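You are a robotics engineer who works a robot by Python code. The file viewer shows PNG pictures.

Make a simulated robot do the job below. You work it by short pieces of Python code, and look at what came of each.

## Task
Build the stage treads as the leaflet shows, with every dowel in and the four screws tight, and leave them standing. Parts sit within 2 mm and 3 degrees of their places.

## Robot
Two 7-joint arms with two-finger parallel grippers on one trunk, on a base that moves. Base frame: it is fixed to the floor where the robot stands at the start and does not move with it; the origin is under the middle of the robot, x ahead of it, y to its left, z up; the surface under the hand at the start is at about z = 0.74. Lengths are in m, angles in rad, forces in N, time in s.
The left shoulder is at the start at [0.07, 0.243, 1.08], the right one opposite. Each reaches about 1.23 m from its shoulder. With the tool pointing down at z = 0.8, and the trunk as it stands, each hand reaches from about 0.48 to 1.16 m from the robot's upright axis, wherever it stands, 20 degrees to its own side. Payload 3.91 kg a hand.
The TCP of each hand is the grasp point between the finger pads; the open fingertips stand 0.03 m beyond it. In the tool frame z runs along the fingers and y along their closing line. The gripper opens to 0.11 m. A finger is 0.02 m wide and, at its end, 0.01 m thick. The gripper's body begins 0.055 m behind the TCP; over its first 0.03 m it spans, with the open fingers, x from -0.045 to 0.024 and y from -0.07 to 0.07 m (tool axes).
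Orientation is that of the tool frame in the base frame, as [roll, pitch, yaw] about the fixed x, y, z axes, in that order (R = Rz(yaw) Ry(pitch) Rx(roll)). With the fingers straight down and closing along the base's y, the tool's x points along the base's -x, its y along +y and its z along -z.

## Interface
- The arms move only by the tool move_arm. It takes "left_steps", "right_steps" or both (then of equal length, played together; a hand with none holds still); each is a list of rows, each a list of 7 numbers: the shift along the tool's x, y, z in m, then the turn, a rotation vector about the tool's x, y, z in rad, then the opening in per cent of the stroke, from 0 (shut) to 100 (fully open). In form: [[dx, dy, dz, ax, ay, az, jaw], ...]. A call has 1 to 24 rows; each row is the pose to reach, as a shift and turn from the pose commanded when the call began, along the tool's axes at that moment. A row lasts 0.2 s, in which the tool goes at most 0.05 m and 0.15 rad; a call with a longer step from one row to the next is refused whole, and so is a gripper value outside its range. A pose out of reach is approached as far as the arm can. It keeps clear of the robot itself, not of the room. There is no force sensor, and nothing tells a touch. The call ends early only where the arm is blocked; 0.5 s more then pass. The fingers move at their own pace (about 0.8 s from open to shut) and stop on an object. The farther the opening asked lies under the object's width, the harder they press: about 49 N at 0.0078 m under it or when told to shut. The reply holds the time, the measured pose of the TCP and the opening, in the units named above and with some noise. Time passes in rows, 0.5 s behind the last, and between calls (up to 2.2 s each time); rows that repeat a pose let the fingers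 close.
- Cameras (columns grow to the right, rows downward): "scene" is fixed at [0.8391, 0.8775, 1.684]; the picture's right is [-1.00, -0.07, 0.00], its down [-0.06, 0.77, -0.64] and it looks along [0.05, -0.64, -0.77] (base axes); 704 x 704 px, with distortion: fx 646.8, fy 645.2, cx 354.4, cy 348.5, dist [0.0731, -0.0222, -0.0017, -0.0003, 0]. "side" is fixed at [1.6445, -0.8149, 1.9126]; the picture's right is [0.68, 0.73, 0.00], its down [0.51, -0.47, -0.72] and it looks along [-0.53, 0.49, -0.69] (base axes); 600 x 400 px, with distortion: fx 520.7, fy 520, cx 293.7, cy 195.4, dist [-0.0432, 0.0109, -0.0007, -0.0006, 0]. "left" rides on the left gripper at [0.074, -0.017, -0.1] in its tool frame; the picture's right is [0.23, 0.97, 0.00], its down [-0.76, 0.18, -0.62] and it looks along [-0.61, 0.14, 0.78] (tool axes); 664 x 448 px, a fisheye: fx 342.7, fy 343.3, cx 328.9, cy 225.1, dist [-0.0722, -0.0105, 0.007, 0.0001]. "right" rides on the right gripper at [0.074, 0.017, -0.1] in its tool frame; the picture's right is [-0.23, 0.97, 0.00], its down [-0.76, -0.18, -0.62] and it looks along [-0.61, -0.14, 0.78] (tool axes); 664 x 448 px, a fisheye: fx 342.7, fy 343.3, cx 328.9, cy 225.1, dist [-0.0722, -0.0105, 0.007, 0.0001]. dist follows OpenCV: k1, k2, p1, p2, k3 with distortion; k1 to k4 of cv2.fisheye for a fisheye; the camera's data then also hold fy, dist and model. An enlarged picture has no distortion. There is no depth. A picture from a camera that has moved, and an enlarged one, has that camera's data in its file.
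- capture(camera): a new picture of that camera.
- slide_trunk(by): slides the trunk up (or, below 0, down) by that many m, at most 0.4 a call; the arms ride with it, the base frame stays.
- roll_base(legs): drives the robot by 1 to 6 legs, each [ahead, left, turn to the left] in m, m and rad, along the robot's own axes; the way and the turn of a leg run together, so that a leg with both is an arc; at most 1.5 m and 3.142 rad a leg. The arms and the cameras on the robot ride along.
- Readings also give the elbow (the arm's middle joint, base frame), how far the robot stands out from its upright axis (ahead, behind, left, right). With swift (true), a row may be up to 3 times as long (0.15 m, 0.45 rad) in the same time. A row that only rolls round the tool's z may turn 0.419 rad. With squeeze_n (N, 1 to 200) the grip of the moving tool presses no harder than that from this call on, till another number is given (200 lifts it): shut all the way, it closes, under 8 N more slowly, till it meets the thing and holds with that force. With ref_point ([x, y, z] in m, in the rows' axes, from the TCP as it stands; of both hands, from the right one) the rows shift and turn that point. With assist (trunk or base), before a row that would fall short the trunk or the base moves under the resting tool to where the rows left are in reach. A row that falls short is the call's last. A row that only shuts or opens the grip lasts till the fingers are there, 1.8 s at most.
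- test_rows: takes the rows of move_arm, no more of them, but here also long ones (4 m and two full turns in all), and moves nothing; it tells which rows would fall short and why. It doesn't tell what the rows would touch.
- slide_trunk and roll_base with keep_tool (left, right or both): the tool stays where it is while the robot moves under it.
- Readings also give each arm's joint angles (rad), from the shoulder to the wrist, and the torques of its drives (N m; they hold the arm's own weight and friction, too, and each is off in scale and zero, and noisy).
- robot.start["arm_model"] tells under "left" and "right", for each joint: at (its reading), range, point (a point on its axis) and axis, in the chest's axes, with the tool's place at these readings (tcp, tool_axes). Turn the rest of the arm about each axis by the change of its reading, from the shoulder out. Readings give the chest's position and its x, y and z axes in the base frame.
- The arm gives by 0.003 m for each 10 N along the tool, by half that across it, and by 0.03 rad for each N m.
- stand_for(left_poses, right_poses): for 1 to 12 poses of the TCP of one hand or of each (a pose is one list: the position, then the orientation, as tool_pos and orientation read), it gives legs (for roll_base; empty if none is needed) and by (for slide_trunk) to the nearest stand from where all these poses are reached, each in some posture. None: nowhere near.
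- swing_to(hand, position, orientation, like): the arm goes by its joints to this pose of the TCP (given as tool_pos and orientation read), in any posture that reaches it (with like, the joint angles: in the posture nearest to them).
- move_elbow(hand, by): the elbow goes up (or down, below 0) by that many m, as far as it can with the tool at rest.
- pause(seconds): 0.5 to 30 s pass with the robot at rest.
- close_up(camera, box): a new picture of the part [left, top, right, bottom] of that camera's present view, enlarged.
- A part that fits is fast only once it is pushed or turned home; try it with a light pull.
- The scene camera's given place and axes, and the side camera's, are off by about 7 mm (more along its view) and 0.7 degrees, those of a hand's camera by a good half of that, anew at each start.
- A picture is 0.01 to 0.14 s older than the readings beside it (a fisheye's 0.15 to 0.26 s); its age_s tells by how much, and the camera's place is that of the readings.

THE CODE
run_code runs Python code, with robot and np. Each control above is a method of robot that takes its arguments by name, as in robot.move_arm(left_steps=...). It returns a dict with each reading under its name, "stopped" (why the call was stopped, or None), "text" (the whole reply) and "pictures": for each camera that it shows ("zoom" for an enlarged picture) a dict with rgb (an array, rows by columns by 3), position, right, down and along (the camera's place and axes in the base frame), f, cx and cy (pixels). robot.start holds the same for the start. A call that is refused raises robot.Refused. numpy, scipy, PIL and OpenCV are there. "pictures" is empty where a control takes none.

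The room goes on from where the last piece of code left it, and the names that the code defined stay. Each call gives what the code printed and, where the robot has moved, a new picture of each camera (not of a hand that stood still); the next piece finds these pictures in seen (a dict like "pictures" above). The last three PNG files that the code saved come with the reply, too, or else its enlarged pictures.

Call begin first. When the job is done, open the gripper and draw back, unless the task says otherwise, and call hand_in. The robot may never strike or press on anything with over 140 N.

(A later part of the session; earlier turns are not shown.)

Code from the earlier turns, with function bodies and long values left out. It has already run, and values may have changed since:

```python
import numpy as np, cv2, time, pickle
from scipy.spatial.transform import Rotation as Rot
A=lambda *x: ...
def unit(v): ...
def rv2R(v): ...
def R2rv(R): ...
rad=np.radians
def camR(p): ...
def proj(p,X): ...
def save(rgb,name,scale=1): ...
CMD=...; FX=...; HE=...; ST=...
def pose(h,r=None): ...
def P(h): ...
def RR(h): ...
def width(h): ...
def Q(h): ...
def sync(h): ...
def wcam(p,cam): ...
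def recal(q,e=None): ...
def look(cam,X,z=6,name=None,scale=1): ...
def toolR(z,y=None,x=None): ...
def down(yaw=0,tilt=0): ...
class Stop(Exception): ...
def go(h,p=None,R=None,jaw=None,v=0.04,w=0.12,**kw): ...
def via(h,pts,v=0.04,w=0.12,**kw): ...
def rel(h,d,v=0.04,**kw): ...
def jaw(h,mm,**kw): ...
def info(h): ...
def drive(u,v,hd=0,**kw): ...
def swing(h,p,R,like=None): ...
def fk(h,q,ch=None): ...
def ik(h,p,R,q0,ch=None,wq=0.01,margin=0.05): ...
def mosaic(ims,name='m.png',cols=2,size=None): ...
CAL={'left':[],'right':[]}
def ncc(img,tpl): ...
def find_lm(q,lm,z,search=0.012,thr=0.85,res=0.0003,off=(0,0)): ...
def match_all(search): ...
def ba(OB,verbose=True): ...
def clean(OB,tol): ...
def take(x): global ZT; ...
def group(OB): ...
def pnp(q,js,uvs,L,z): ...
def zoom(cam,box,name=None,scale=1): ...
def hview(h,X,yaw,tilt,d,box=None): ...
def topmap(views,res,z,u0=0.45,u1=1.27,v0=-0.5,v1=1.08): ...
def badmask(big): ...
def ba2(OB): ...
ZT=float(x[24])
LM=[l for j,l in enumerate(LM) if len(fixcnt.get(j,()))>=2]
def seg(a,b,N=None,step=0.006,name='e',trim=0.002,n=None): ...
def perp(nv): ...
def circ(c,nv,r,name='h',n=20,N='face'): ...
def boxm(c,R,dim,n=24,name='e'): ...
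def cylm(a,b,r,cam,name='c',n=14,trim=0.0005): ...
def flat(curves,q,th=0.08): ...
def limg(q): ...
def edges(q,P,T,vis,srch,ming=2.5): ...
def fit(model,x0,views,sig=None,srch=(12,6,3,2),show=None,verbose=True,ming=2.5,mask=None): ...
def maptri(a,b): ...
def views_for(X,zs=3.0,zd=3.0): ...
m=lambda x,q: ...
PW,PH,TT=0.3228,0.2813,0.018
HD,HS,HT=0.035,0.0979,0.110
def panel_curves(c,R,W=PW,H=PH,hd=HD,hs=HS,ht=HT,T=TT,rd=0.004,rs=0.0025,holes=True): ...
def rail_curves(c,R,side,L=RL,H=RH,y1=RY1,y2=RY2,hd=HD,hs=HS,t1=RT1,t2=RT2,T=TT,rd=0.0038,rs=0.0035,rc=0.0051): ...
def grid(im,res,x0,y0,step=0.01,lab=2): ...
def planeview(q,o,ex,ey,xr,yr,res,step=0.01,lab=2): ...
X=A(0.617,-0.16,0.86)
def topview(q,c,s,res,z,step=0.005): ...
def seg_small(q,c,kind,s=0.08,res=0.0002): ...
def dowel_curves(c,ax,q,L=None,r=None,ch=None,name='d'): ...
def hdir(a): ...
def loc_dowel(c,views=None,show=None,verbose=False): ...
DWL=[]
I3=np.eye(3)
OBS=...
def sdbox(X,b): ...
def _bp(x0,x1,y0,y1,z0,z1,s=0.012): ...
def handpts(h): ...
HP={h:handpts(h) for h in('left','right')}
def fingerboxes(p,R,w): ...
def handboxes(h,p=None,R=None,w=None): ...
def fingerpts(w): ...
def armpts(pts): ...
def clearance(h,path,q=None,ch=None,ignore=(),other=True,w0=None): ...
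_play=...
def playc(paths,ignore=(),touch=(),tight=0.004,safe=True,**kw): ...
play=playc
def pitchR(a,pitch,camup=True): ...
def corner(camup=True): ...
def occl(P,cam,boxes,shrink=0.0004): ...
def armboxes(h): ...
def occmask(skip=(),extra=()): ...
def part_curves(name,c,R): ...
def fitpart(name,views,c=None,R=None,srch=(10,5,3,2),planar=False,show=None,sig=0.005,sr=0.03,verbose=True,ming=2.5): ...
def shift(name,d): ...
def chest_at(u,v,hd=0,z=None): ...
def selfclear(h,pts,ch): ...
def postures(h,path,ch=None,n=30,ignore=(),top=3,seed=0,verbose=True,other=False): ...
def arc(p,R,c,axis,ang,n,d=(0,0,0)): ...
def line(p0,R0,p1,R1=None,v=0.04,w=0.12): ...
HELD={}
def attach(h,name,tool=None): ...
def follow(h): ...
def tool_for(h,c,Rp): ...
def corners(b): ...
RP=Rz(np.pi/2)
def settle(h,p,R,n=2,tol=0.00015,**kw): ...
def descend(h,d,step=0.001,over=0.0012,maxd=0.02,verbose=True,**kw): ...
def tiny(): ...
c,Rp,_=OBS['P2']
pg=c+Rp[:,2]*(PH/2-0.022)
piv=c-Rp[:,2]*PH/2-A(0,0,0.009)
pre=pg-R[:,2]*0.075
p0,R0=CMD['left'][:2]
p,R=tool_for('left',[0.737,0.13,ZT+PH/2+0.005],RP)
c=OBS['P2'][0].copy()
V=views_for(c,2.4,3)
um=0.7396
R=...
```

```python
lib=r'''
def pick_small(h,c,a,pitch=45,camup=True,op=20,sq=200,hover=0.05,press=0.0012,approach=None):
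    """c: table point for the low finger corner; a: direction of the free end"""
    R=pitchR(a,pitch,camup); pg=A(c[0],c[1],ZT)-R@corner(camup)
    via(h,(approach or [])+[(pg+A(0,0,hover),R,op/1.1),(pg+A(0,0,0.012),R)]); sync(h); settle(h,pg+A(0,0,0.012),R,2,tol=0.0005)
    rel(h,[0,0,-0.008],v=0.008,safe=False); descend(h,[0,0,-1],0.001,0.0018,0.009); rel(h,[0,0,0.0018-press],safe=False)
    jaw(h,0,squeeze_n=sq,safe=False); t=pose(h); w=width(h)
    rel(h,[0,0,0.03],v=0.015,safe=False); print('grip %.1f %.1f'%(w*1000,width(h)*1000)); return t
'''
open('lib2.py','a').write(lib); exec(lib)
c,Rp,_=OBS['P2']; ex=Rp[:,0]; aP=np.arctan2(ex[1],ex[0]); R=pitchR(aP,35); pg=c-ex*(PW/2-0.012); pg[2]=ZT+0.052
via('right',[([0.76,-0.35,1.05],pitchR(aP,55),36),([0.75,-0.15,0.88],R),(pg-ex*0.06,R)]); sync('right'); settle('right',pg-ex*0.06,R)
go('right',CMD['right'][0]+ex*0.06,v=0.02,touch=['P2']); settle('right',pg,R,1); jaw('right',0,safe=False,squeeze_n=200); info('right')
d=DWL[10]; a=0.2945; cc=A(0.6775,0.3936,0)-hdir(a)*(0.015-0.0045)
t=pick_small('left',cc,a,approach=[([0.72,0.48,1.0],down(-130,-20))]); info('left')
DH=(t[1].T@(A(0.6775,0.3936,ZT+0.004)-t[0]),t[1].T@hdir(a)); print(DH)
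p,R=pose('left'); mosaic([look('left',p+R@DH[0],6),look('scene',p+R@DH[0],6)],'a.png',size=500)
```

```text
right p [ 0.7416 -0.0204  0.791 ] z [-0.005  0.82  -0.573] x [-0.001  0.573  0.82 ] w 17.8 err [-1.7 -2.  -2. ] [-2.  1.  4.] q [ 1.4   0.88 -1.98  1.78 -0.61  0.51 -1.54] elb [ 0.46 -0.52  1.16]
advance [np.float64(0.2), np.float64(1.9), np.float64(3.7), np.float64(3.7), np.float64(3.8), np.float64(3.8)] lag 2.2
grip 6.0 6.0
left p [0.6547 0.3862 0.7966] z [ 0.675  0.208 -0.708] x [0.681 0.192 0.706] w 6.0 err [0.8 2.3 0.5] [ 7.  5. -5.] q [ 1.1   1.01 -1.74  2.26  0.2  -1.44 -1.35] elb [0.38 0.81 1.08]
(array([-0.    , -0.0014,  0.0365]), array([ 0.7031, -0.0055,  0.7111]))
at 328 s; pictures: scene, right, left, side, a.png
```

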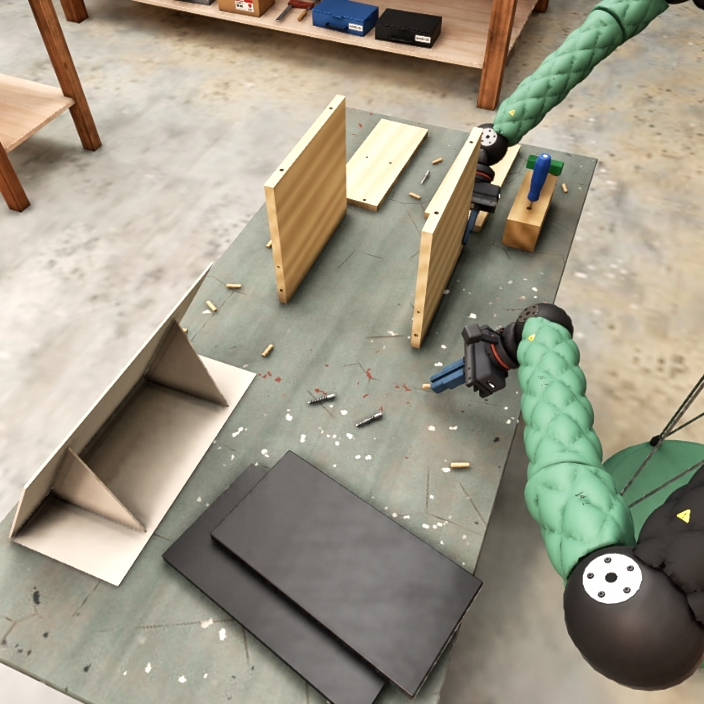

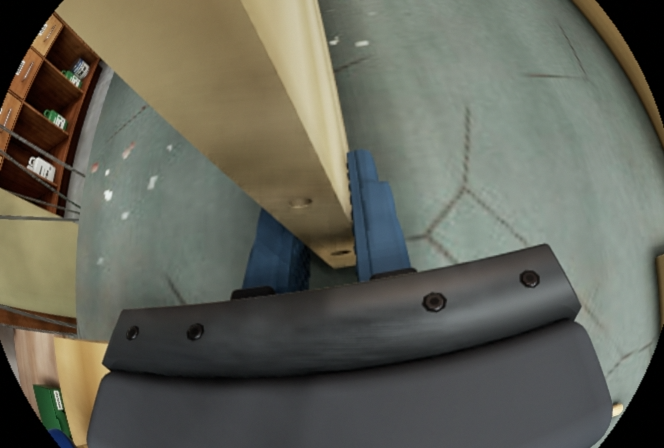

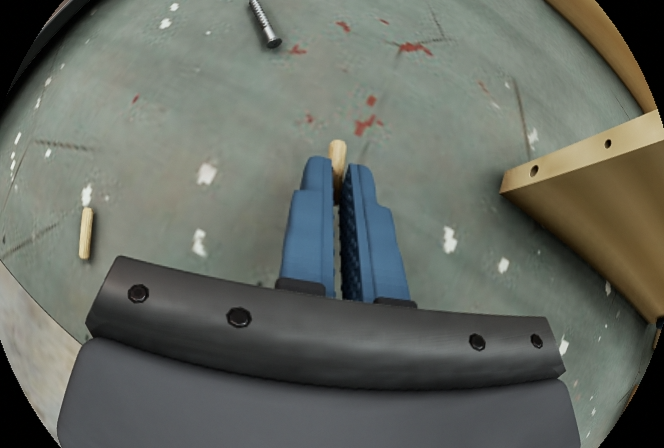

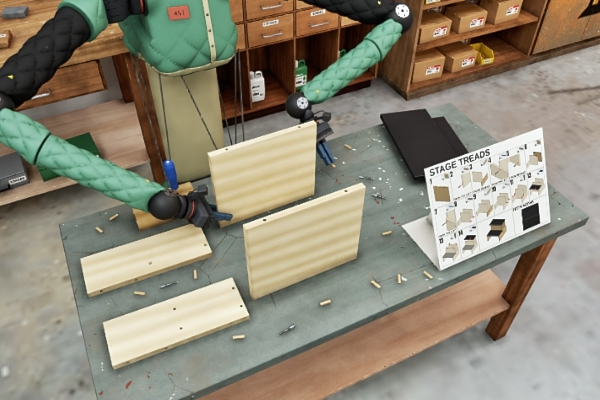

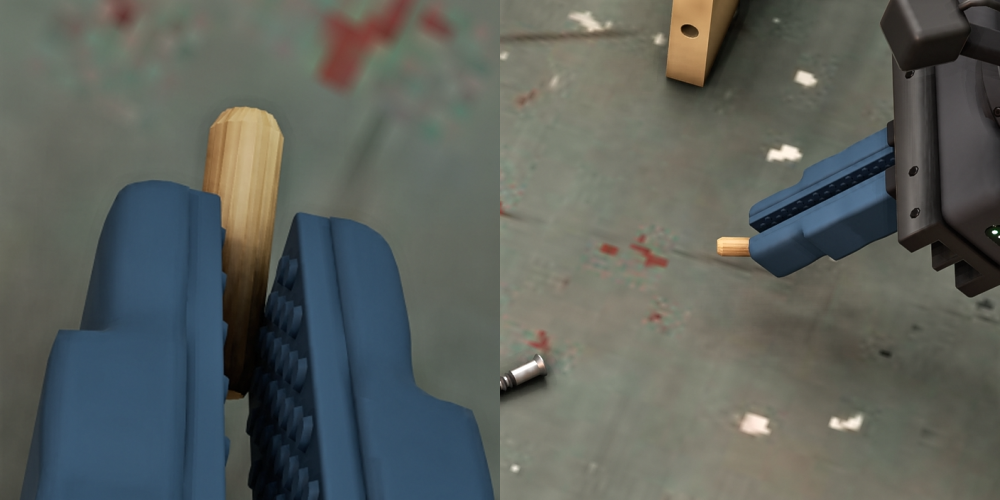

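```python
lib=r'''
DC=0.0015; DR=0.00395
def axR(ax): e1,e2=perp(ax); return np.stack([e1,e2,unit(ax)],1)
def jfit(objs,views,srch=(10,5,3,2),show=None,skip=(),verbose=True,camsig=(0.0008,0.0015),ming=2.5,extra=()):
    """objs: list of dict(f=curves(c,R,q), c,R,sig[6]); hand cameras get a free offset"""
    hc=sorted(set(q['cam'] for q in views if q['cam'] in HE)); n=6*len(objs)
    cpos={h:[q for q in views if q['cam']==h][0]['position'] for h in hc}
    def model(x,q):
        out=[]
        for k,o in enumerate(objs):
            c=o['c']+x[6*k:6*k+3]; R=rv2R(x[6*k+3:6*k+6])@o['R']
            if q['cam'] in hc:
                e=x[n+6*hc.index(q['cam']):][:6]; Re=rv2R(e[3:]); c=cpos[q['cam']]+Re.T@(c-cpos[q['cam']]-e[:3]); R=Re.T@R
            out+=o['f'](c,R,q)
        return out
    sig=np.concatenate([A(o['sig']) for o in objs]+[A([camsig[0]]*3+[camsig[1]]*3) for h in hc])
    x=fit(model,np.zeros(len(sig)),views,sig=sig,srch=srch,show=show,mask=occmask(skip,extra),verbose=False,ming=ming)
    if verbose: print('inl',fit.inl,'| d',[(x[k:k+6]*1000).round(1).tolist() for k in range(0,len(x),6)],'| sd',[(fit.sd[k:k+6]*1000).round(2).tolist() for k in range(0,n,6)])
    jfit.cam={h:x[n+6*k:n+6*k+6] for k,h in enumerate(hc)}
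    return [(o['c']+x[6*k:6*k+3],rv2R(x[6*k+3:6*k+6])@o['R']) for k,o in enumerate(objs)]
def o_dowel(c,ax,s=0.0015,sr=0.03): return dict(f=lambda c,R,q:dowel_curves(c,R[:,2],q),c=A(c),R=axR(ax),sig=[s]*3+[sr]*3)
def o_part(name,s=0.001,sr=0.004,planar=False,n=24):
    sig=[s,s,1e-5,1e-5,1e-5,sr] if planar else [s]*3+[sr]*3
    return dict(f=lambda c,R,q:part_curves(name,c,R),c=OBS[name][0],R=OBS[name][1],sig=sig)
def rotto(a,b):
    a=unit(a); b=unit(b); c=np.cross(a,b); s=np.linalg.norm(c)
    return I3 if s<1e-9 else rv2R(c/s*np.arctan2(s,a@b))
def nudge(h,X,Xt,dR=None,**kw):
    """move the commanded pose so that the carried point X goes to Xt, turning by dR about it"""
    dR=I3 if dR is None else dR; p=P(h); pn=A(Xt)+dR@(p-A(X)); kw.setdefault('safe',False)
    return go(h,CMD[h][0]+(pn-p),dR@CMD[h][1],**kw)
def panel_hole(name,side,hgt):
    c,R,_=OBS[name]; s=side*np.sign(R[:,0]@A(0,1,0)); return c+R@A(s*PW/2,0,hgt-PH/2),-s*R[:,0]
'''
open('lib2.py','a').write(lib); exec(lib)
DH=(DH[0]*A(1,0,1),unit(DH[1]*A(1,0,1)))
R=pitchR(-np.pi/2,45); H,ax=panel_hole('P2',1,HD); R=rotto(R@DH[1],ax)@R; pt=H-ax*(0.015+0.006)-R@DH[0]
via('left',[([0.70,0.45,0.88],pitchR(rad(-35),50)),(pt-ax*0.05+A(0,0,0.03),R),(pt-ax*0.012,R)]); sync('left'); settle('left',pt,R); info('left')
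V=views_for(OBS['P2'][0],2.4,3); fitpart('P2',V,sig=0.002,sr=0.01); print(corners(OBS['P2'])[:,2]); H,ax=panel_hole('P2',1,HD)
p,R=pose('left'); X=H-ax*0.008; V2=[look('left',X,5),look('scene',X,6),look('side',X,6)]
(dc,dR_),(c,Rp)=jfit([o_dowel(p+R@DH[0],R@DH[1]),o_part('P2',0.0002,0.001)],V2,skip=['P2'],show='a.png')
print('tip-hole',((dc+dR_[:,2]*0.015-H)*1000).round(2),'axis',dR_[:,2],ax)
```

```text
Traceback (most recent call last):
  File "code45", line 38, in <module>
    via('left',[([0.70,0.45,0.88],pitchR(rad(-35),50)),(pt-ax*0.05+A(0,0,0.03),R),(pt-ax*0.012,R)]); sync('left'); settle('left',pt,R); info('left')
    ~~~^^^^^^^^^^^^^^^^^^^^^^^^^^^^^^^^^^^^^^^^^^^^^^^^^^^^^^^^^^^^^^^^^^^^^^^^^^^^^^^^^^^^^^^^^^^^
Stop: precheck: left hand would fall short: row 12, 13, 14, 15, 16, 17, 18, 19 (row 12: joint 3, 7 at its end (1 is at the shoulder); short by 0.009 m and 0.122 rad; another posture of the arm reaches the last pose; with assist the robot looks for a place from which the rows are in reach)
at 328 s; pictures: scene, side
```

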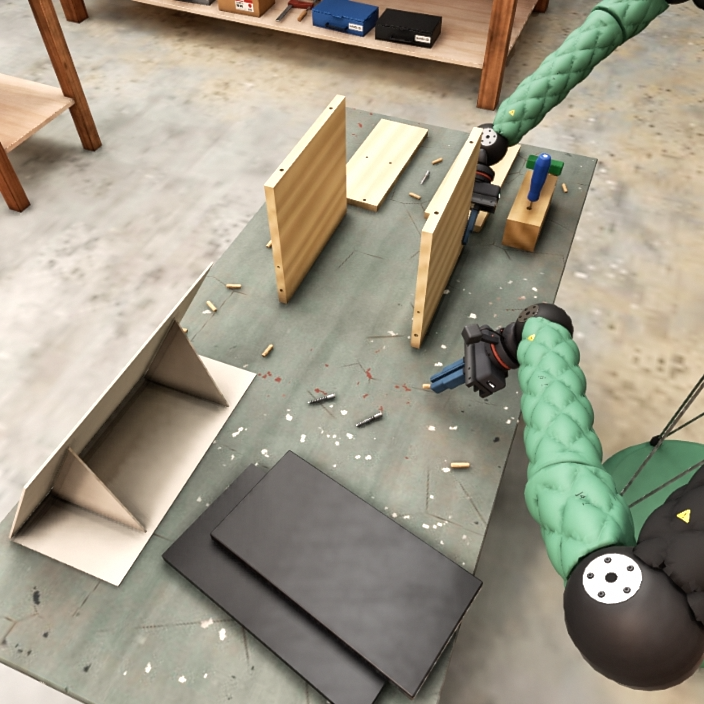

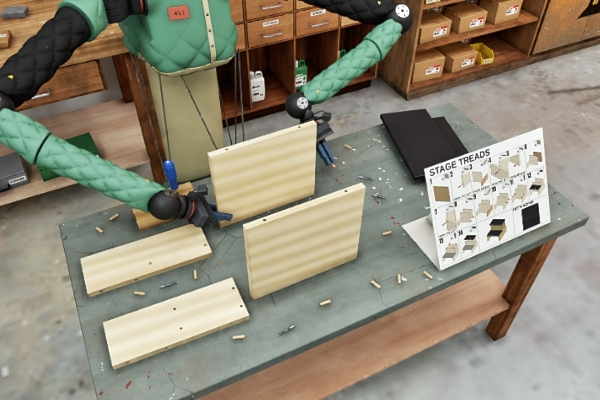

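```python
lib=r'''
def jpath(h,q0,q1,p1,R1,n=None,p0=None,R0=None):
    if p0 is None: p0,R0=CMD[h][:2]
    a=fk(h,q0); b=fk(h,q1); o0=p0-a[0]; o1=A(p1)-b[0]; r0=R2rv(R0@a[1].T); r1=R2rv(R1@b[1].T)
    def at(t):
        f=fk(h,q0+(q1-q0)*t); return (f[0]+o0*(1-t)+o1*t, rv2R(r0*(1-t)+r1*t)@f[1], None)
    n=n or max(2,int(np.abs(q1-q0).max()/0.25))
    while True:
        S=[at(i/n) for i in range(n+1)]
        if all(np.linalg.norm(s[0]-t[0])<0.045 and np.linalg.norm(R2rv(s[1].T@t[1]))<0.14 for s,t in zip(S,S[1:])): return S[1:]
        n+=1
def jclear(h,q0,q1,path,ignore=()):
    worst={}; n=len(path); o='left' if h=='right' else 'right'; obs={k:[b] for k,b in OBS.items() if k not in ignore}; obs['otherhand']=handboxes(o); obs['otherarm']=armboxes(o)
    for i,s in enumerate(path):
        f=fk(h,q0+(q1-q0)*(i+1)/n); X,r=armpts(f[2]+s[0]-f[0]); Hh=s[0]+np.vstack([HP[h],fingerpts(width(h))])@s[1].T
        for k,bs in obs.items():
            for b in bs:
                for part,d in(('arm',(sdbox(X,b)-r).min()),('hand',sdbox(Hh,b).min())):
                    if d<worst.get((part,k),(9,))[0]: worst[(part,k)]=(round(float(d),3),i)
    return worst
def jgo(h,p,R,like,mode='swing',minc=0.02,ignore=(),dry=False):
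    off=P(h)-fk(h,Q(h))[0]; q1,e=ik(h,A(p)-off,R,A(like),margin=0.04)
    if e>0.002: raise Stop('no ik')
    path=jpath(h,Q(h),q1,p,R); w=jclear(h,Q(h),q1,path,ignore); bad={k:v for k,v in w.items() if v[0]<minc}
    if dry: print(q1.round(2),len(path),{k:v for k,v in w.items() if v[0]<0.08}); return
    if bad: raise Stop('jclear %s of %d'%(bad,len(path)))
    if mode=='swing': swing(h,p,R,q1)
    else: _play({h:path})
    if np.abs(Q(h)-q1).max()>0.5: print('posture differs',Q(h).round(2),q1.round(2))
'''
open('lib2.py','a').write(lib); exec(lib)
H,ax=panel_hole('P2',1,HD); R=pitchR(-np.pi/2,45); R=rotto(R@DH[1],ax)@R; pt=H-ax*(0.015+0.006)-R@DH[0]
go('left',[0.68,0.46,0.93])
jgo('left',[0.73,0.45,0.93],R,[1.26,0.98,-1.75,1.79,-1.07,0.7,-1.18],mode='rows'); info('left')
via('left',[(pt-ax*0.05+A(0,0,0.03),R),(pt-ax*0.012,R)]); sync('left'); settle('left',pt,R); info('left')
V=views_for(OBS['P2'][0],2.4,3); fitpart('P2',V,sig=0.002,sr=0.01); print(corners(OBS['P2'])[:,2]); H,ax=panel_hole('P2',1,HD)
p,R=pose('left'); X=H-ax*0.008; V2=[look('left',X,5),look('scene',X,6),look('side',X,6)]
(dc,dR_),(c,Rp)=jfit([o_dowel(p+R@DH[0],R@DH[1]),o_part('P2',0.0002,0.001)],V2,skip=['P2'],show='a.png')
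print('tip-hole',((dc+dR_[:,2]*0.015-H)*1000).round(2),'axis',dR_[:,2],ax)
```

```text
posture differs [ 1.81  1.16 -2.18  1.88 -0.74  0.79 -1.39] [ 1.4   1.21 -1.67  1.87 -0.95  0.93 -1.23]
left p [0.7313 0.4534 0.931 ] z [ 0.002 -0.714 -0.7  ] x [ 0.003 -0.7    0.714] w 6.0 err [1.3 3.4 1. ] [-4.  0.  2.] q [ 1.81  1.16 -2.18  1.88 -0.74  0.79 -1.39] elb [0.35 0.85 1.27]
left p [0.7377 0.3371 0.8009] z [ 0.002 -0.708 -0.707] x [-0.001 -0.707  0.708] w 6.0 err [-0.6 -0.4  0.2] [-1.  3.  0.] q [ 1.62  0.93 -2.2   1.83 -0.74  0.52 -1.4 ] elb [0.45 0.78 1.22]
fit inliers [(181, 184), (202, 213)] sd [0.09 0.12 0.12 0.82 0.72 0.55]
P2 [0.7414 0.1302 0.8803] moved [ 1.7  0.2  0.3 -0.2 -0.5  1.8]
[0.7397 1.021  0.7397 1.021  0.7397 1.021  0.7397 1.021 ]
inl [(17, 24), (41, 46), (44, 48)] | d [[-0.1, 1.0, -0.3, 1.2, 0.0, -3.6], [-0.1, -0.0, 0.0, -0.4, 0.2, 0.3], [-0.6, 0.3, 0.0, 0.2, 0.2, -0.1]] | sd [[0.19, 0.19, 0.4, 27.27, 30.0, 12.39], [0.12, 0.11, 0.14, 0.82, 0.76, 0.71]]
tip-hole [-3.24  5.74  0.04] axis [-0.0031 -1.     -0.0063] [ 0.0031 -1.      0.0002]
at 338 s; pictures: scene, left, side, a.png
```

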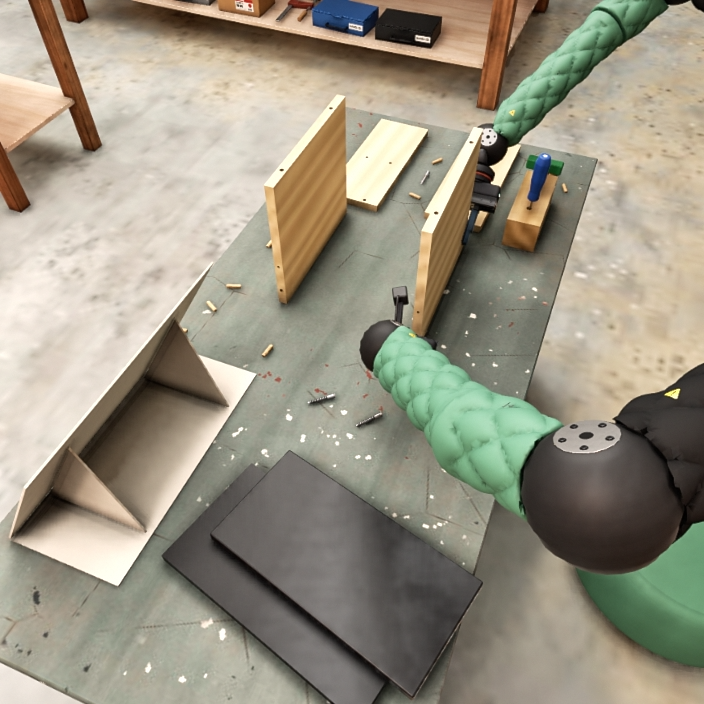

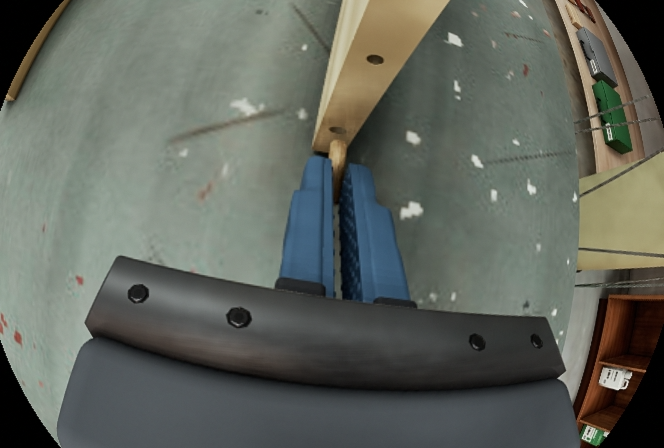

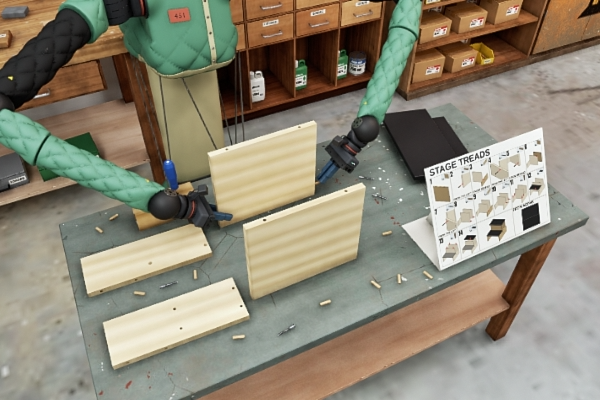

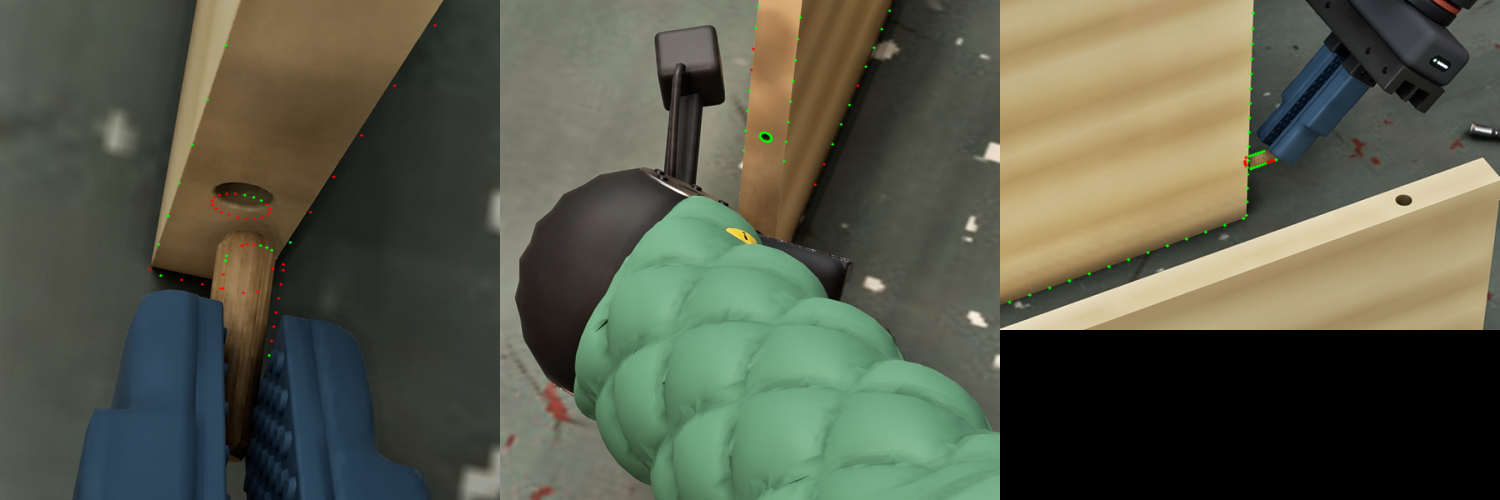

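```python
lib=r'''
def fit(model,x0,views,sig=None,srch=(12,6,3,2),show=None,verbose=True,ming=2.5,mask=None,mm=False):
    x=A(x0).copy(); x0=x.copy(); sig=np.full(len(x),0.02) if sig is None else A(sig)
    for sr in srch:
        data=[]; sg=[]; sr_=[]
        for q in views:
            P,T,vis,nm=flat(model(x,q),q)
            if mask: vis=vis&mask(P,q)
            uv=proj(q,P); H_,W_=q['rgb'].shape[:2]; dep=(P-q['position'])@q['along']; inv=vis&(uv[:,0]>0)&(uv[:,0]<W_)&(uv[:,1]>0)&(uv[:,1]<H_)&(dep>0.01)
            ppm=q['f']/np.median(dep[inv])/1000 if inv.any() else 1
            s=max(2.,round(sr*ppm)) if mm else sr
            pt,nr,ok,g=edges(q,P,T,vis,s,ming if ppm<6 else ming*0.7); data.append((pt,nr,ok,vis)); sg.append(np.full(ok.sum(),np.hypot(0.5,0.07*ppm))); sr_.append(np.full(ok.sum(),s))
        sg=np.concatenate(sg); sr_=np.concatenate(sr_)
        def f(y):
            xx=x0+y*sig; r=[]
            for q,(pt,nr,ok,vis) in zip(views,data):
                if ok.any():
                    P=np.vstack([c['P'] for c in model(xx,q)])[ok]; r.append(((proj(q,P)-pt[ok])*nr[ok]).sum(1))
            return np.concatenate(r) if r else np.zeros(0)
        y=(x-x0)/sig; r=f(y); J=np.stack([(f(y+np.eye(len(y))[k]*1e-3)-r)/1e-3 if sig[k]>2e-5 else r*0 for k in range(len(y))],1); y1=y.copy()
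        for it in range(25):
            rr=r+J@(y1-y); sc=np.maximum(sg*1.2,sr_*0.6**it); w=1/(1+(rr/sc)**2)**(1 if it<8 else 2)/(2*sg)**2
            H=J.T@(J*w[:,None])+np.eye(len(y)); y1=y1-np.linalg.solve(H,J.T@(w*rr)+y1)
        x=x0+y1*sig
    rr=(r+J@(y1-y))/sg; C=np.linalg.inv(H)*np.outer(sig,sig); sd=np.sqrt(np.diag(C)); k=0; inl=[]; ims=[]
    for q,(pt,nr,ok,vis) in zip(views,data):
        n=ok.sum(); good=np.abs(rr[k:k+n])<2.0; k+=n; inl.append((int(good.sum()),int(n)))
        if show:
            im=q['rgb'].copy(); P,T,vis2,nm=flat(model(x,q),q); uv=proj(q,P); gd=np.zeros(len(P),bool); gd[np.where(ok)[0][good]]=True
            for a,v,g,dp in zip(uv,vis,gd,(P-q['position'])@q['along']):
                if v and dp>0.01 and abs(a).max()<3000: cv2.circle(im,(int(round(a[0]*8)),int(round(a[1]*8))),10,(0,255,0) if g else (255,0,0),-1,cv2.LINE_AA,3)
            ims.append(im)
    if show: mosaic(ims,show,cols=min(len(ims),3 if len(ims)!=4 else 4),size=(500 if len(ims)!=4 else 390))
    if verbose: print('fit inliers',inl,'sd',(sd*1000).round(2))
    fit.sd=sd; fit.inl=inl; fit.C=C
    return x
def part_curves(name,c,R,q=None):
    n=90 if (q is not None and q['cam'] in HE) else 30
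    if name[0]=='P': cv=panel_curves(c,R)
    elif name[0]=='R': cv=rail_curves(c,R,name[1])
    else: cv=boxm(c,R,OBS[name][2])
    return boxm(c,R,OBS[name][2],n=n)+cv[12:]
def o_part(name,s=0.001,sr=0.004,planar=False):
    sig=[s,s,1e-5,1e-5,1e-5,sr] if planar else [s]*3+[sr]*3
    return dict(f=lambda c,R,q:part_curves(name,c,R,q),c=OBS[name][0],R=OBS[name][1],sig=sig)
def jfit(objs,views,srch=(2.5,1.5,0.8,0.4),show=None,skip=(),verbose=True,camsig=(0.0006,0.0012),ming=2.5,extra=()):
    """objs: dict(f,c,R,sig[6], hand=h optional: pose rides with that hand's error); hand cameras get a free offset"""
    hc=sorted(set([q['cam'] for q in views if q['cam'] in HE]+[o['hand'] for o in objs if o.get('hand')])); n=6*len(objs)
    cpos={h:P(h) for h in hc}
    def world(x,k):
        o=objs[k]; c=o['c']+o.get('B',I3)@x[6*k:6*k+3]; R=rv2R(o.get('B',I3)@x[6*k+3:6*k+6])@o['R']
        if o.get('hand'):
            h=o['hand']; e=x[n+6*hc.index(h):][:6]; Re=rv2R(e[3:]); c=cpos[h]+e[:3]+Re@(c-cpos[h]); R=Re@R
        return c,R
    def model(x,q):
        out=[]
        for k,o in enumerate(objs):
            c,R=world(x,k)
            if q['cam'] in hc:
                e=x[n+6*hc.index(q['cam']):][:6]; Re=rv2R(e[3:]); c=cpos[q['cam']]+Re.T@(c-cpos[q['cam']]-e[:3]); R=Re.T@R
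            out+=o['f'](c,R,q)
        return out
    sig=np.concatenate([A(o['sig']) for o in objs]+[A([camsig[0]]*3+[camsig[1]]*3) for h in hc])
    x=fit(model,np.zeros(len(sig)),views,sig=sig,srch=srch,show=show,mask=occmask(skip,extra),verbose=False,ming=ming,mm=True)
    if verbose: print('inl',fit.inl,'| d',*[(x[k:k+6]*1000).round(1).tolist() for k in range(0,len(x),6)],'| sd',*[(fit.sd[k:k+3]*1000).round(2).tolist() for k in range(0,len(x),6)])
    jfit.tool={h:(cpos[h]+x[n+6*k:n+6*k+3],rv2R(x[n+6*k+3:n+6*k+6])@RR(h)) for k,h in enumerate(hc)}
    return [world(x,k) for k in range(len(objs))]
def zoom(cam,box,name=None,scale=1):
    p=robot.close_up(camera=cam,box=[int(round(b)) for b in box])['pictures']['zoom']; q=wcam(p,cam)
    if cam in HE:
        t,R=pose(cam); q['tool']=(t,R); q['q']=Q(cam); q['given']=(q['position'],camR(q))
        q['position']=t+R@MT[cam][0]; q['right'],q['down'],q['along']=(R@MT[cam][1]).T
    if name: save(p['rgb'],name,scale)
    return q
def o_held(h,f,t,ax,sig):
    """slim part in hand h: centre t, axis ax in tool frame; sig in tool axes"""
    p,R=pose(h); return dict(f=f,c=p+R@t,R=R@axR(ax),sig=sig,B=R,hand=h)
f_dowel=lambda c,R,q:dowel_curves(c,R[:,2],q)
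'''
open('lib2.py','a').write(lib); exec(lib)
Lx=np.array([l['X'][:2] for l in LM]); MT={}
for h in('left','right'):
    ts=[];rs=[]
    for q in CAL[h]:
        q=recal(q); ms=[(j,find_lm(q,lm,ZT,0.004)) for j,lm in enumerate(LM)]; ms=[(j,m[0]) for j,m in ms if m]
        e,r=pnp(q,np.array([m[0] for m in ms]),np.array([m[1] for m in ms]),Lx,ZT); qq=recal(q,e); t,R=q['tool']
        ts.append(R.T@(qq['position']-t)); rs.append(R.T@camR(qq))
    MT[h]=(np.mean(ts,0),Rot.from_matrix(np.array(rs)).mean().as_matrix()); print(h,MT[h][0],np.std(ts,0))
pickle.dump((HE,FX,ZT,LM,MT),open('cal.pkl','wb'))
V2[0]=look('left',X,4)
(dc,dR_),(c,Rp)=jfit([o_held('left',f_dowel,DH[0],DH[1],[.001,.0005,.001,.01,.03,.01]),o_part('P2',0.0002,0.001)],V2,skip=['P2'],show='a.png')
print('tip-hole',((dc+dR_[:,2]*0.015-H)*1000).round(2),'axis',dR_[:,2],ax); t,R=jfit.tool['left']; print(R.T@(dc-t),R.T@dR_[:,2])
```

```text
left [ 0.0752 -0.0211 -0.099 ] [0.0008 0.0008 0.0006]
right [ 0.0749  0.017  -0.1015] [0.0006 0.0005 0.0006]
inl [(82, 102), (50, 53), (51, 59)] | d [0.4, -0.8, -0.8, 3.0, 3.3, -3.0] [-0.1, -0.0, 0.0, -0.3, 0.6, 0.5] [0.6, 1.6, 0.2, -0.1, -0.4, 0.1] | sd [0.24, 0.13, 0.43] [0.11, 0.11, 0.13] [0.1, 0.2, 0.3]
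tip-hole [-1.68  6.54  1.44] axis [ 0.0048 -1.     -0.0017] [ 0.0031 -1.      0.0002]
[ 0.0004 -0.0008  0.0357] [ 0.7054 -0.0042  0.7088]
at 338 s; pictures: a.png
```

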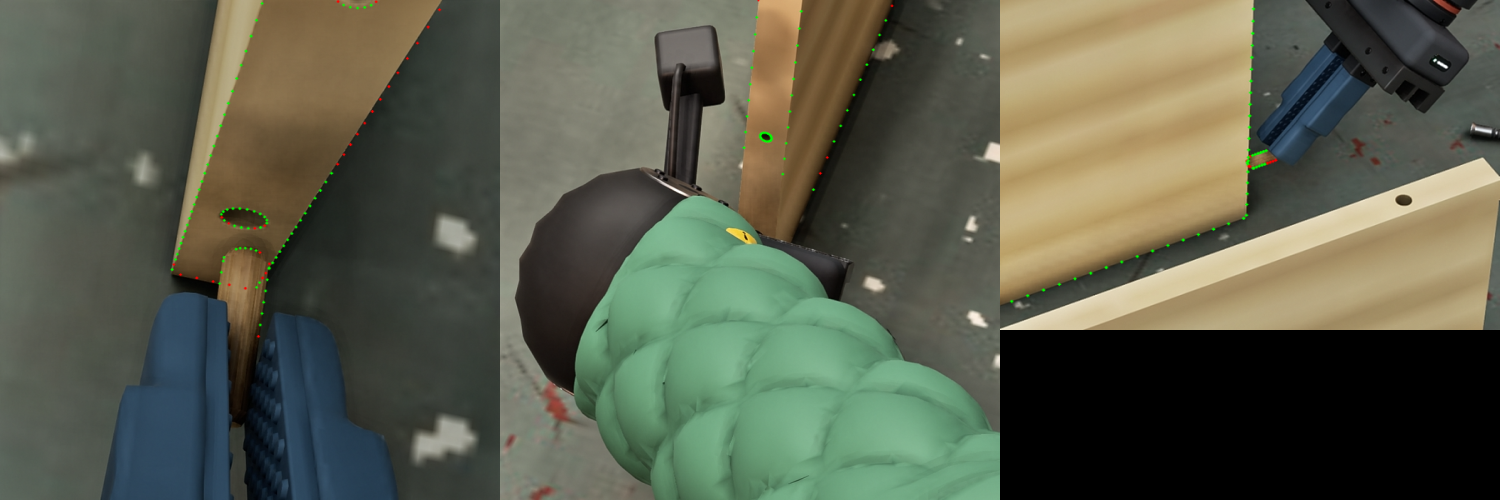

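```python
lib=r'''
INH={}
def meas_peg(h,f,half,parts,hole,cams,show=None,sig=(.0007,.0005,.0007,.01,.02,.01),z=4.5,srch=(2.5,1.5,0.8,0.4),verbose=True,psig=(0.0002,0.001),planar=False):
    t,ax=INH[h]; p,R=pose(h); H,hax=hole(); X=(p+R@(t+ax*half)+H)/2
    V=[look(c,X,z if c==h else 6) for c in cams]
    r=jfit([o_held(h,f,t,ax,sig)]+[o_part(n,*psig,planar=planar) for n in parts],V,show=show,srch=srch,verbose=verbose)
    for n,(c,Rp) in zip(parts,r[1:]): OBS[n]=(c,Rp,OBS[n][2])
    dc,dR=r[0]; pt,Rt=jfit.tool[h]; INH[h]=(Rt.T@(dc-pt),Rt.T@dR[:,2]); H,hax=hole(); tip=dc+dR[:,2]*half; meas_peg.V=V
    if verbose: print('tip-hole',((tip-H)*1000).round(2),'axis err',(np.cross(hax,dR[:,2])*1000).round(0),'inhand',(INH[h][0]*1000).round(1),INH[h][1].round(3))
    return tip,dR[:,2],H,hax
def stepin(h,d,steps,other=None,stop=0.004):
    d=unit(d); p0=P(h); c0=CMD[h][0].copy(); o0=P(other) if other else None; out=[]; s=0
    for st in steps:
        s+=st; go(h,c0+d*s,safe=False); dp=P(h)-p0; adv=dp@d
        out.append('%.1f:%.1f'%(s*1000,adv*1000)+('/%.1f'%((P(other)-o0)@d*1000) if other else ''))
        if s-adv>stop: break
    print('cmd:adv',' '.join(out),'lateral',((dp-d*adv)*1000).round(1)); return adv,s-adv
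'''
open('lib2.py','a').write(lib); exec(lib)
INH['left']=(R.T@(dc-t),R.T@dR_[:,2]); hole=lambda: panel_hole('P2',1,HD)
nudge('left',dc+dR_[:,2]*0.015,H-ax*0.002)
tip,dax,H,ax=meas_peg('left',f_dowel,0.015,['P2'],hole,['left','side'])
nudge('left',tip,H-ax*0.001)
tip,dax,H,ax=meas_peg('left',f_dowel,0.015,['P2'],hole,['left','side'],show='a.png')
```

```text
inl [(27, 39), (49, 49)] | d [0.5, -0.1, -0.1, 0.9, 1.7, -0.9] [-0.1, -0.0, 0.1, 0.3, 0.5, 0.1] [-0.8, -0.4, 0.4, -0.2, 0.0, -0.1] | sd [0.22, 0.13, 0.45] [0.16, 0.13, 0.17] [0.22, 0.23, 0.36]
tip-hole [-0.23  1.08 -0.48] axis err [-0. -0.  1.] inhand [ 0.9 -0.9 35.6] [ 0.707 -0.006  0.708]
inl [(92, 116), (50, 51)] | d [-0.1, 0.1, 0.2, 1.4, -5.1, -1.4] [0.1, 0.0, -0.1, -0.3, 0.5, -0.3] [-0.5, 0.7, 1.0, -0.3, -0.7, -0.3] | sd [0.19, 0.13, 0.38] [0.15, 0.14, 0.16] [0.19, 0.19, 0.29]
tip-hole [0.04 2.33 0.06] axis err [5. 0. 5.] inhand [ 0.8 -0.8 35.8] [ 0.703 -0.008  0.711]
at 339 s; pictures: scene, left, side, a.png
```

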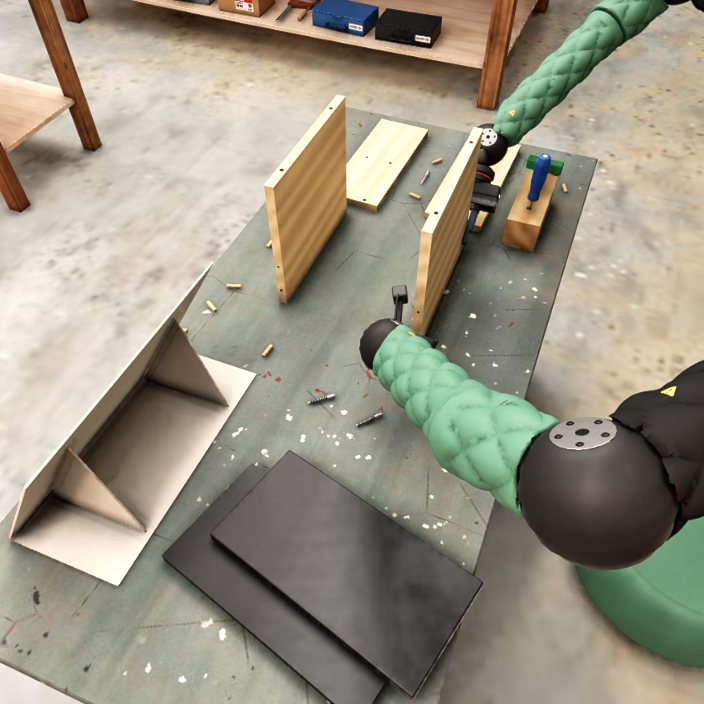

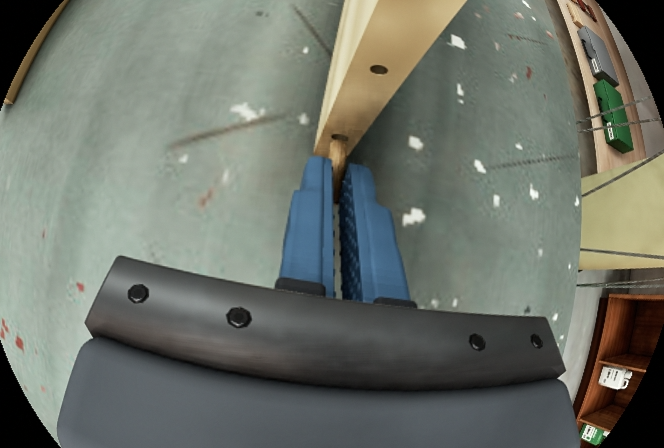

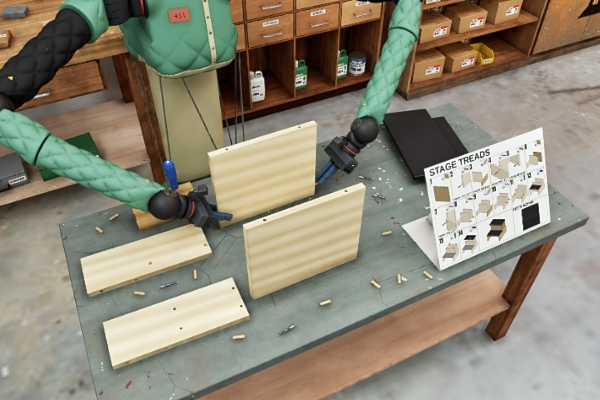

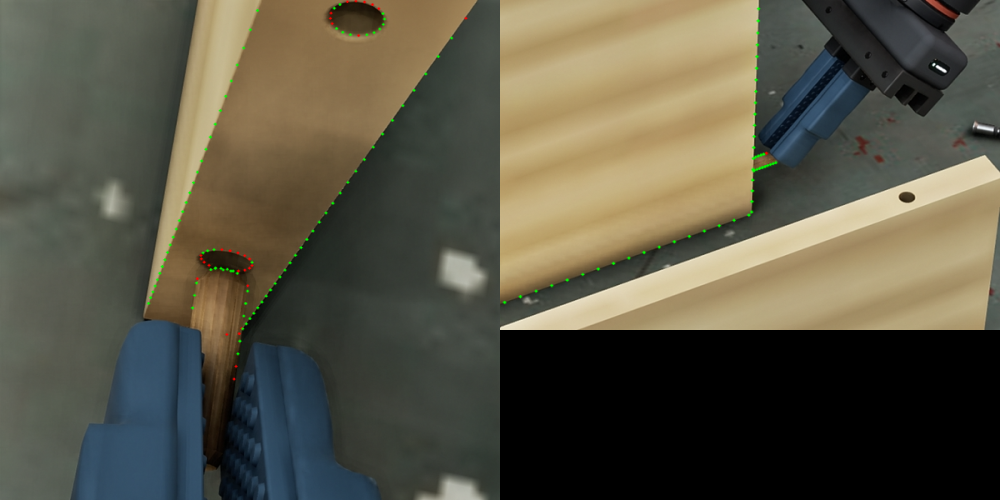

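```python
print(ST['left_joint torques'],ST['right_joint torques'])
stepin('left',ax,[0.0015]*9,'right',stop=0.005); info('left'); info('right')
print(ST['left_joint torques'],ST['right_joint torques'])
tip,dax,H,ax=meas_peg('left',f_dowel,0.015,['P2'],hole,['left','side'],psig=(0.002,0.004)); mosaic(meas_peg.V,'a.png',size=500)
```

```text
[40.0, 1.39, 12.5, 4.56, -0.26, -0.44, 0.48] [34.44, 10.73, 25.76, 5.36, 0.03, 0.46, 0.15]
cmd:adv 1.5:2.1/-0.0 3.0:1.8/-0.0 4.5:5.2/0.1 6.0:5.4/0.1 7.5:7.4/0.4 9.0:7.3/0.6 10.5:10.1/1.0 12.0:11.1/2.7 13.5:11.5/3.2 lateral [ 1.3  0.  -0.6]
left p [0.7416 0.3226 0.798 ] z [ 0.004 -0.703 -0.712] x [-0.001 -0.712  0.703] w 6.0 err [ 1.3  3.2 -1.8] [6. 2. 2.] q [ 1.62  0.9  -2.2   1.83 -0.75  0.5  -1.36] elb [0.46 0.77 1.22]
right p [ 0.7422 -0.0235  0.7907] z [-0.004  0.817 -0.576] x [-0.001  0.576  0.817] w 17.9 err [-1.1 -5.1 -2.3] [-6.  0.  4.] q [ 1.42  0.9  -1.99  1.79 -0.61  0.52 -1.52] elb [ 0.46 -0.52  1.16]
[41.48, -5.66, 14.9, 8.12, 0.65, -0.96, 0.35] [35.85, 2.96, 26.82, 8.9, 0.61, 0.01, 0.62]
inl [(23, 25), (36, 38)] | d [0.0, 0.0, -0.0, -0.0, 0.0, 0.0] [0.9, -3.4, 1.0, 0.7, -0.0, -0.8] [-0.3, 0.1, 0.0, -0.0, -0.1, -0.0] | sd [0.7, 0.49, 0.7] [0.64, 0.33, 0.67] [0.55, 0.6, 0.6]
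tip-hole [ 0.57 -6.29 -2.93] axis err [12.  0.  8.] inhand [ 0.8 -0.8 35.8] [ 0.703 -0.008  0.711]
at 343 s; pictures: scene, right, left, side, a.png
```

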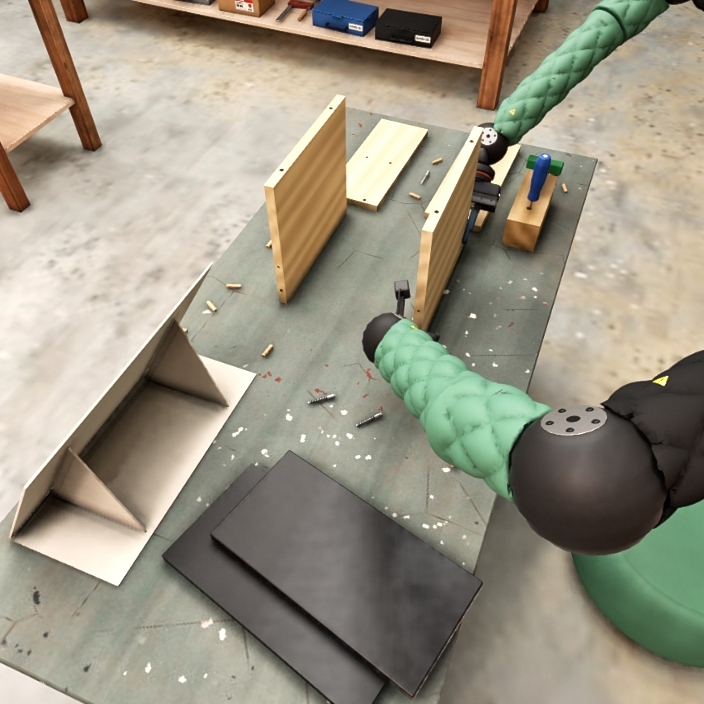

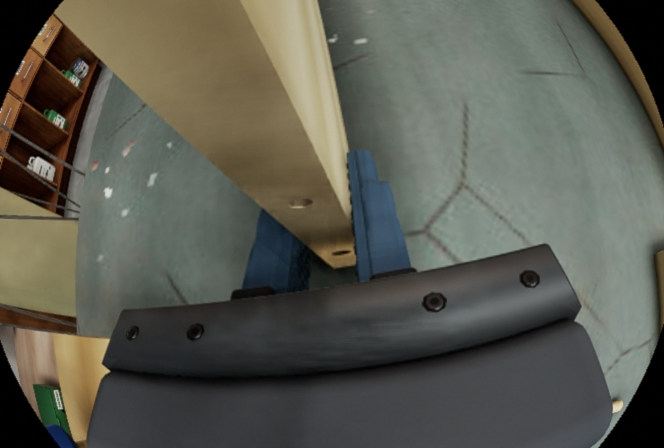

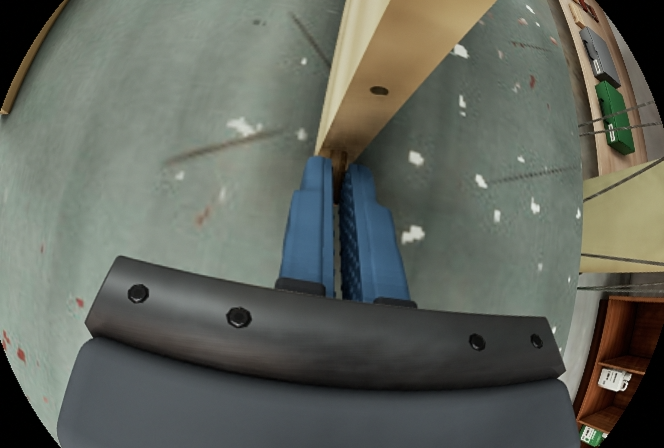

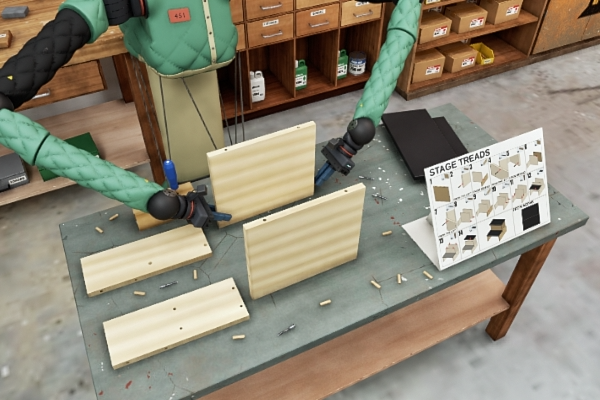

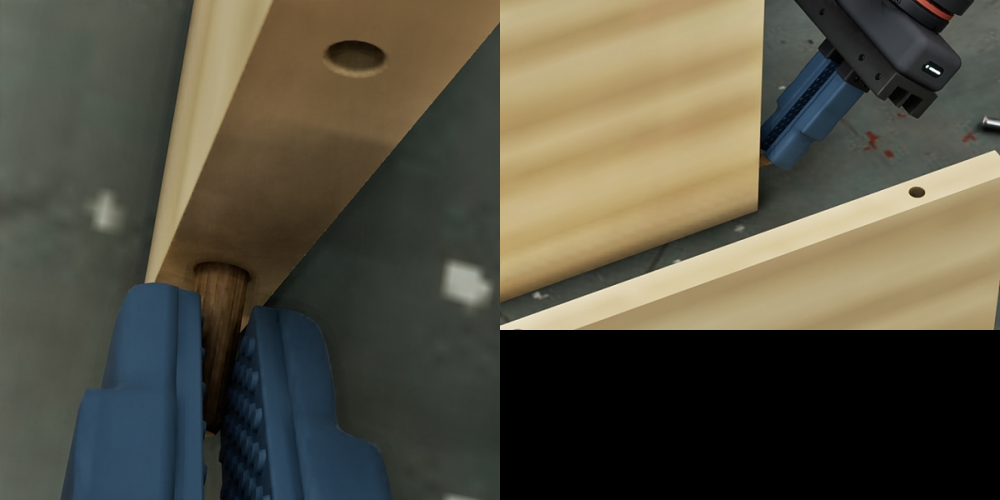

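```python
stepin('left',ax,[0.002]*5,'right',stop=0.005); info('left'); info('right')
print(ST['left_joint torques'],ST['right_joint torques'])
X=H; mosaic([look('left',X,5),look('side',X,6)],'a.png',size=500)
```

```text
cmd:adv 2.0:2.1/-0.2 4.0:3.5/1.7 6.0:4.4/0.2 8.0:5.0/2.6 10.0:7.4/3.4 lateral [-0.7 -0.   0.1]
left p [0.7409 0.3152 0.7981] z [ 0.003 -0.697 -0.717] x [ 0.001 -0.717  0.697] w 6.0 err [ 0.6  5.8 -1.7] [14.  4.  3.] q [ 1.63  0.89 -2.21  1.83 -0.76  0.49 -1.34] elb [0.47 0.77 1.22]
right p [ 0.742  -0.0269  0.7922] z [-0.002  0.818 -0.575] x [-0.     0.575  0.818] w 17.9 err [-1.2 -8.5 -0.8] [-5. -0.  2.] q [ 1.42  0.9  -1.99  1.79 -0.61  0.52 -1.53] elb [ 0.46 -0.52  1.15]
[40.95, -11.18, 15.21, 10.2, 0.88, -1.06, 0.35] [36.44, -4.78, 29.97, 11.15, 0.59, 0.13, 0.71]
at 346 s; pictures: scene, right, left, side, a.png
```

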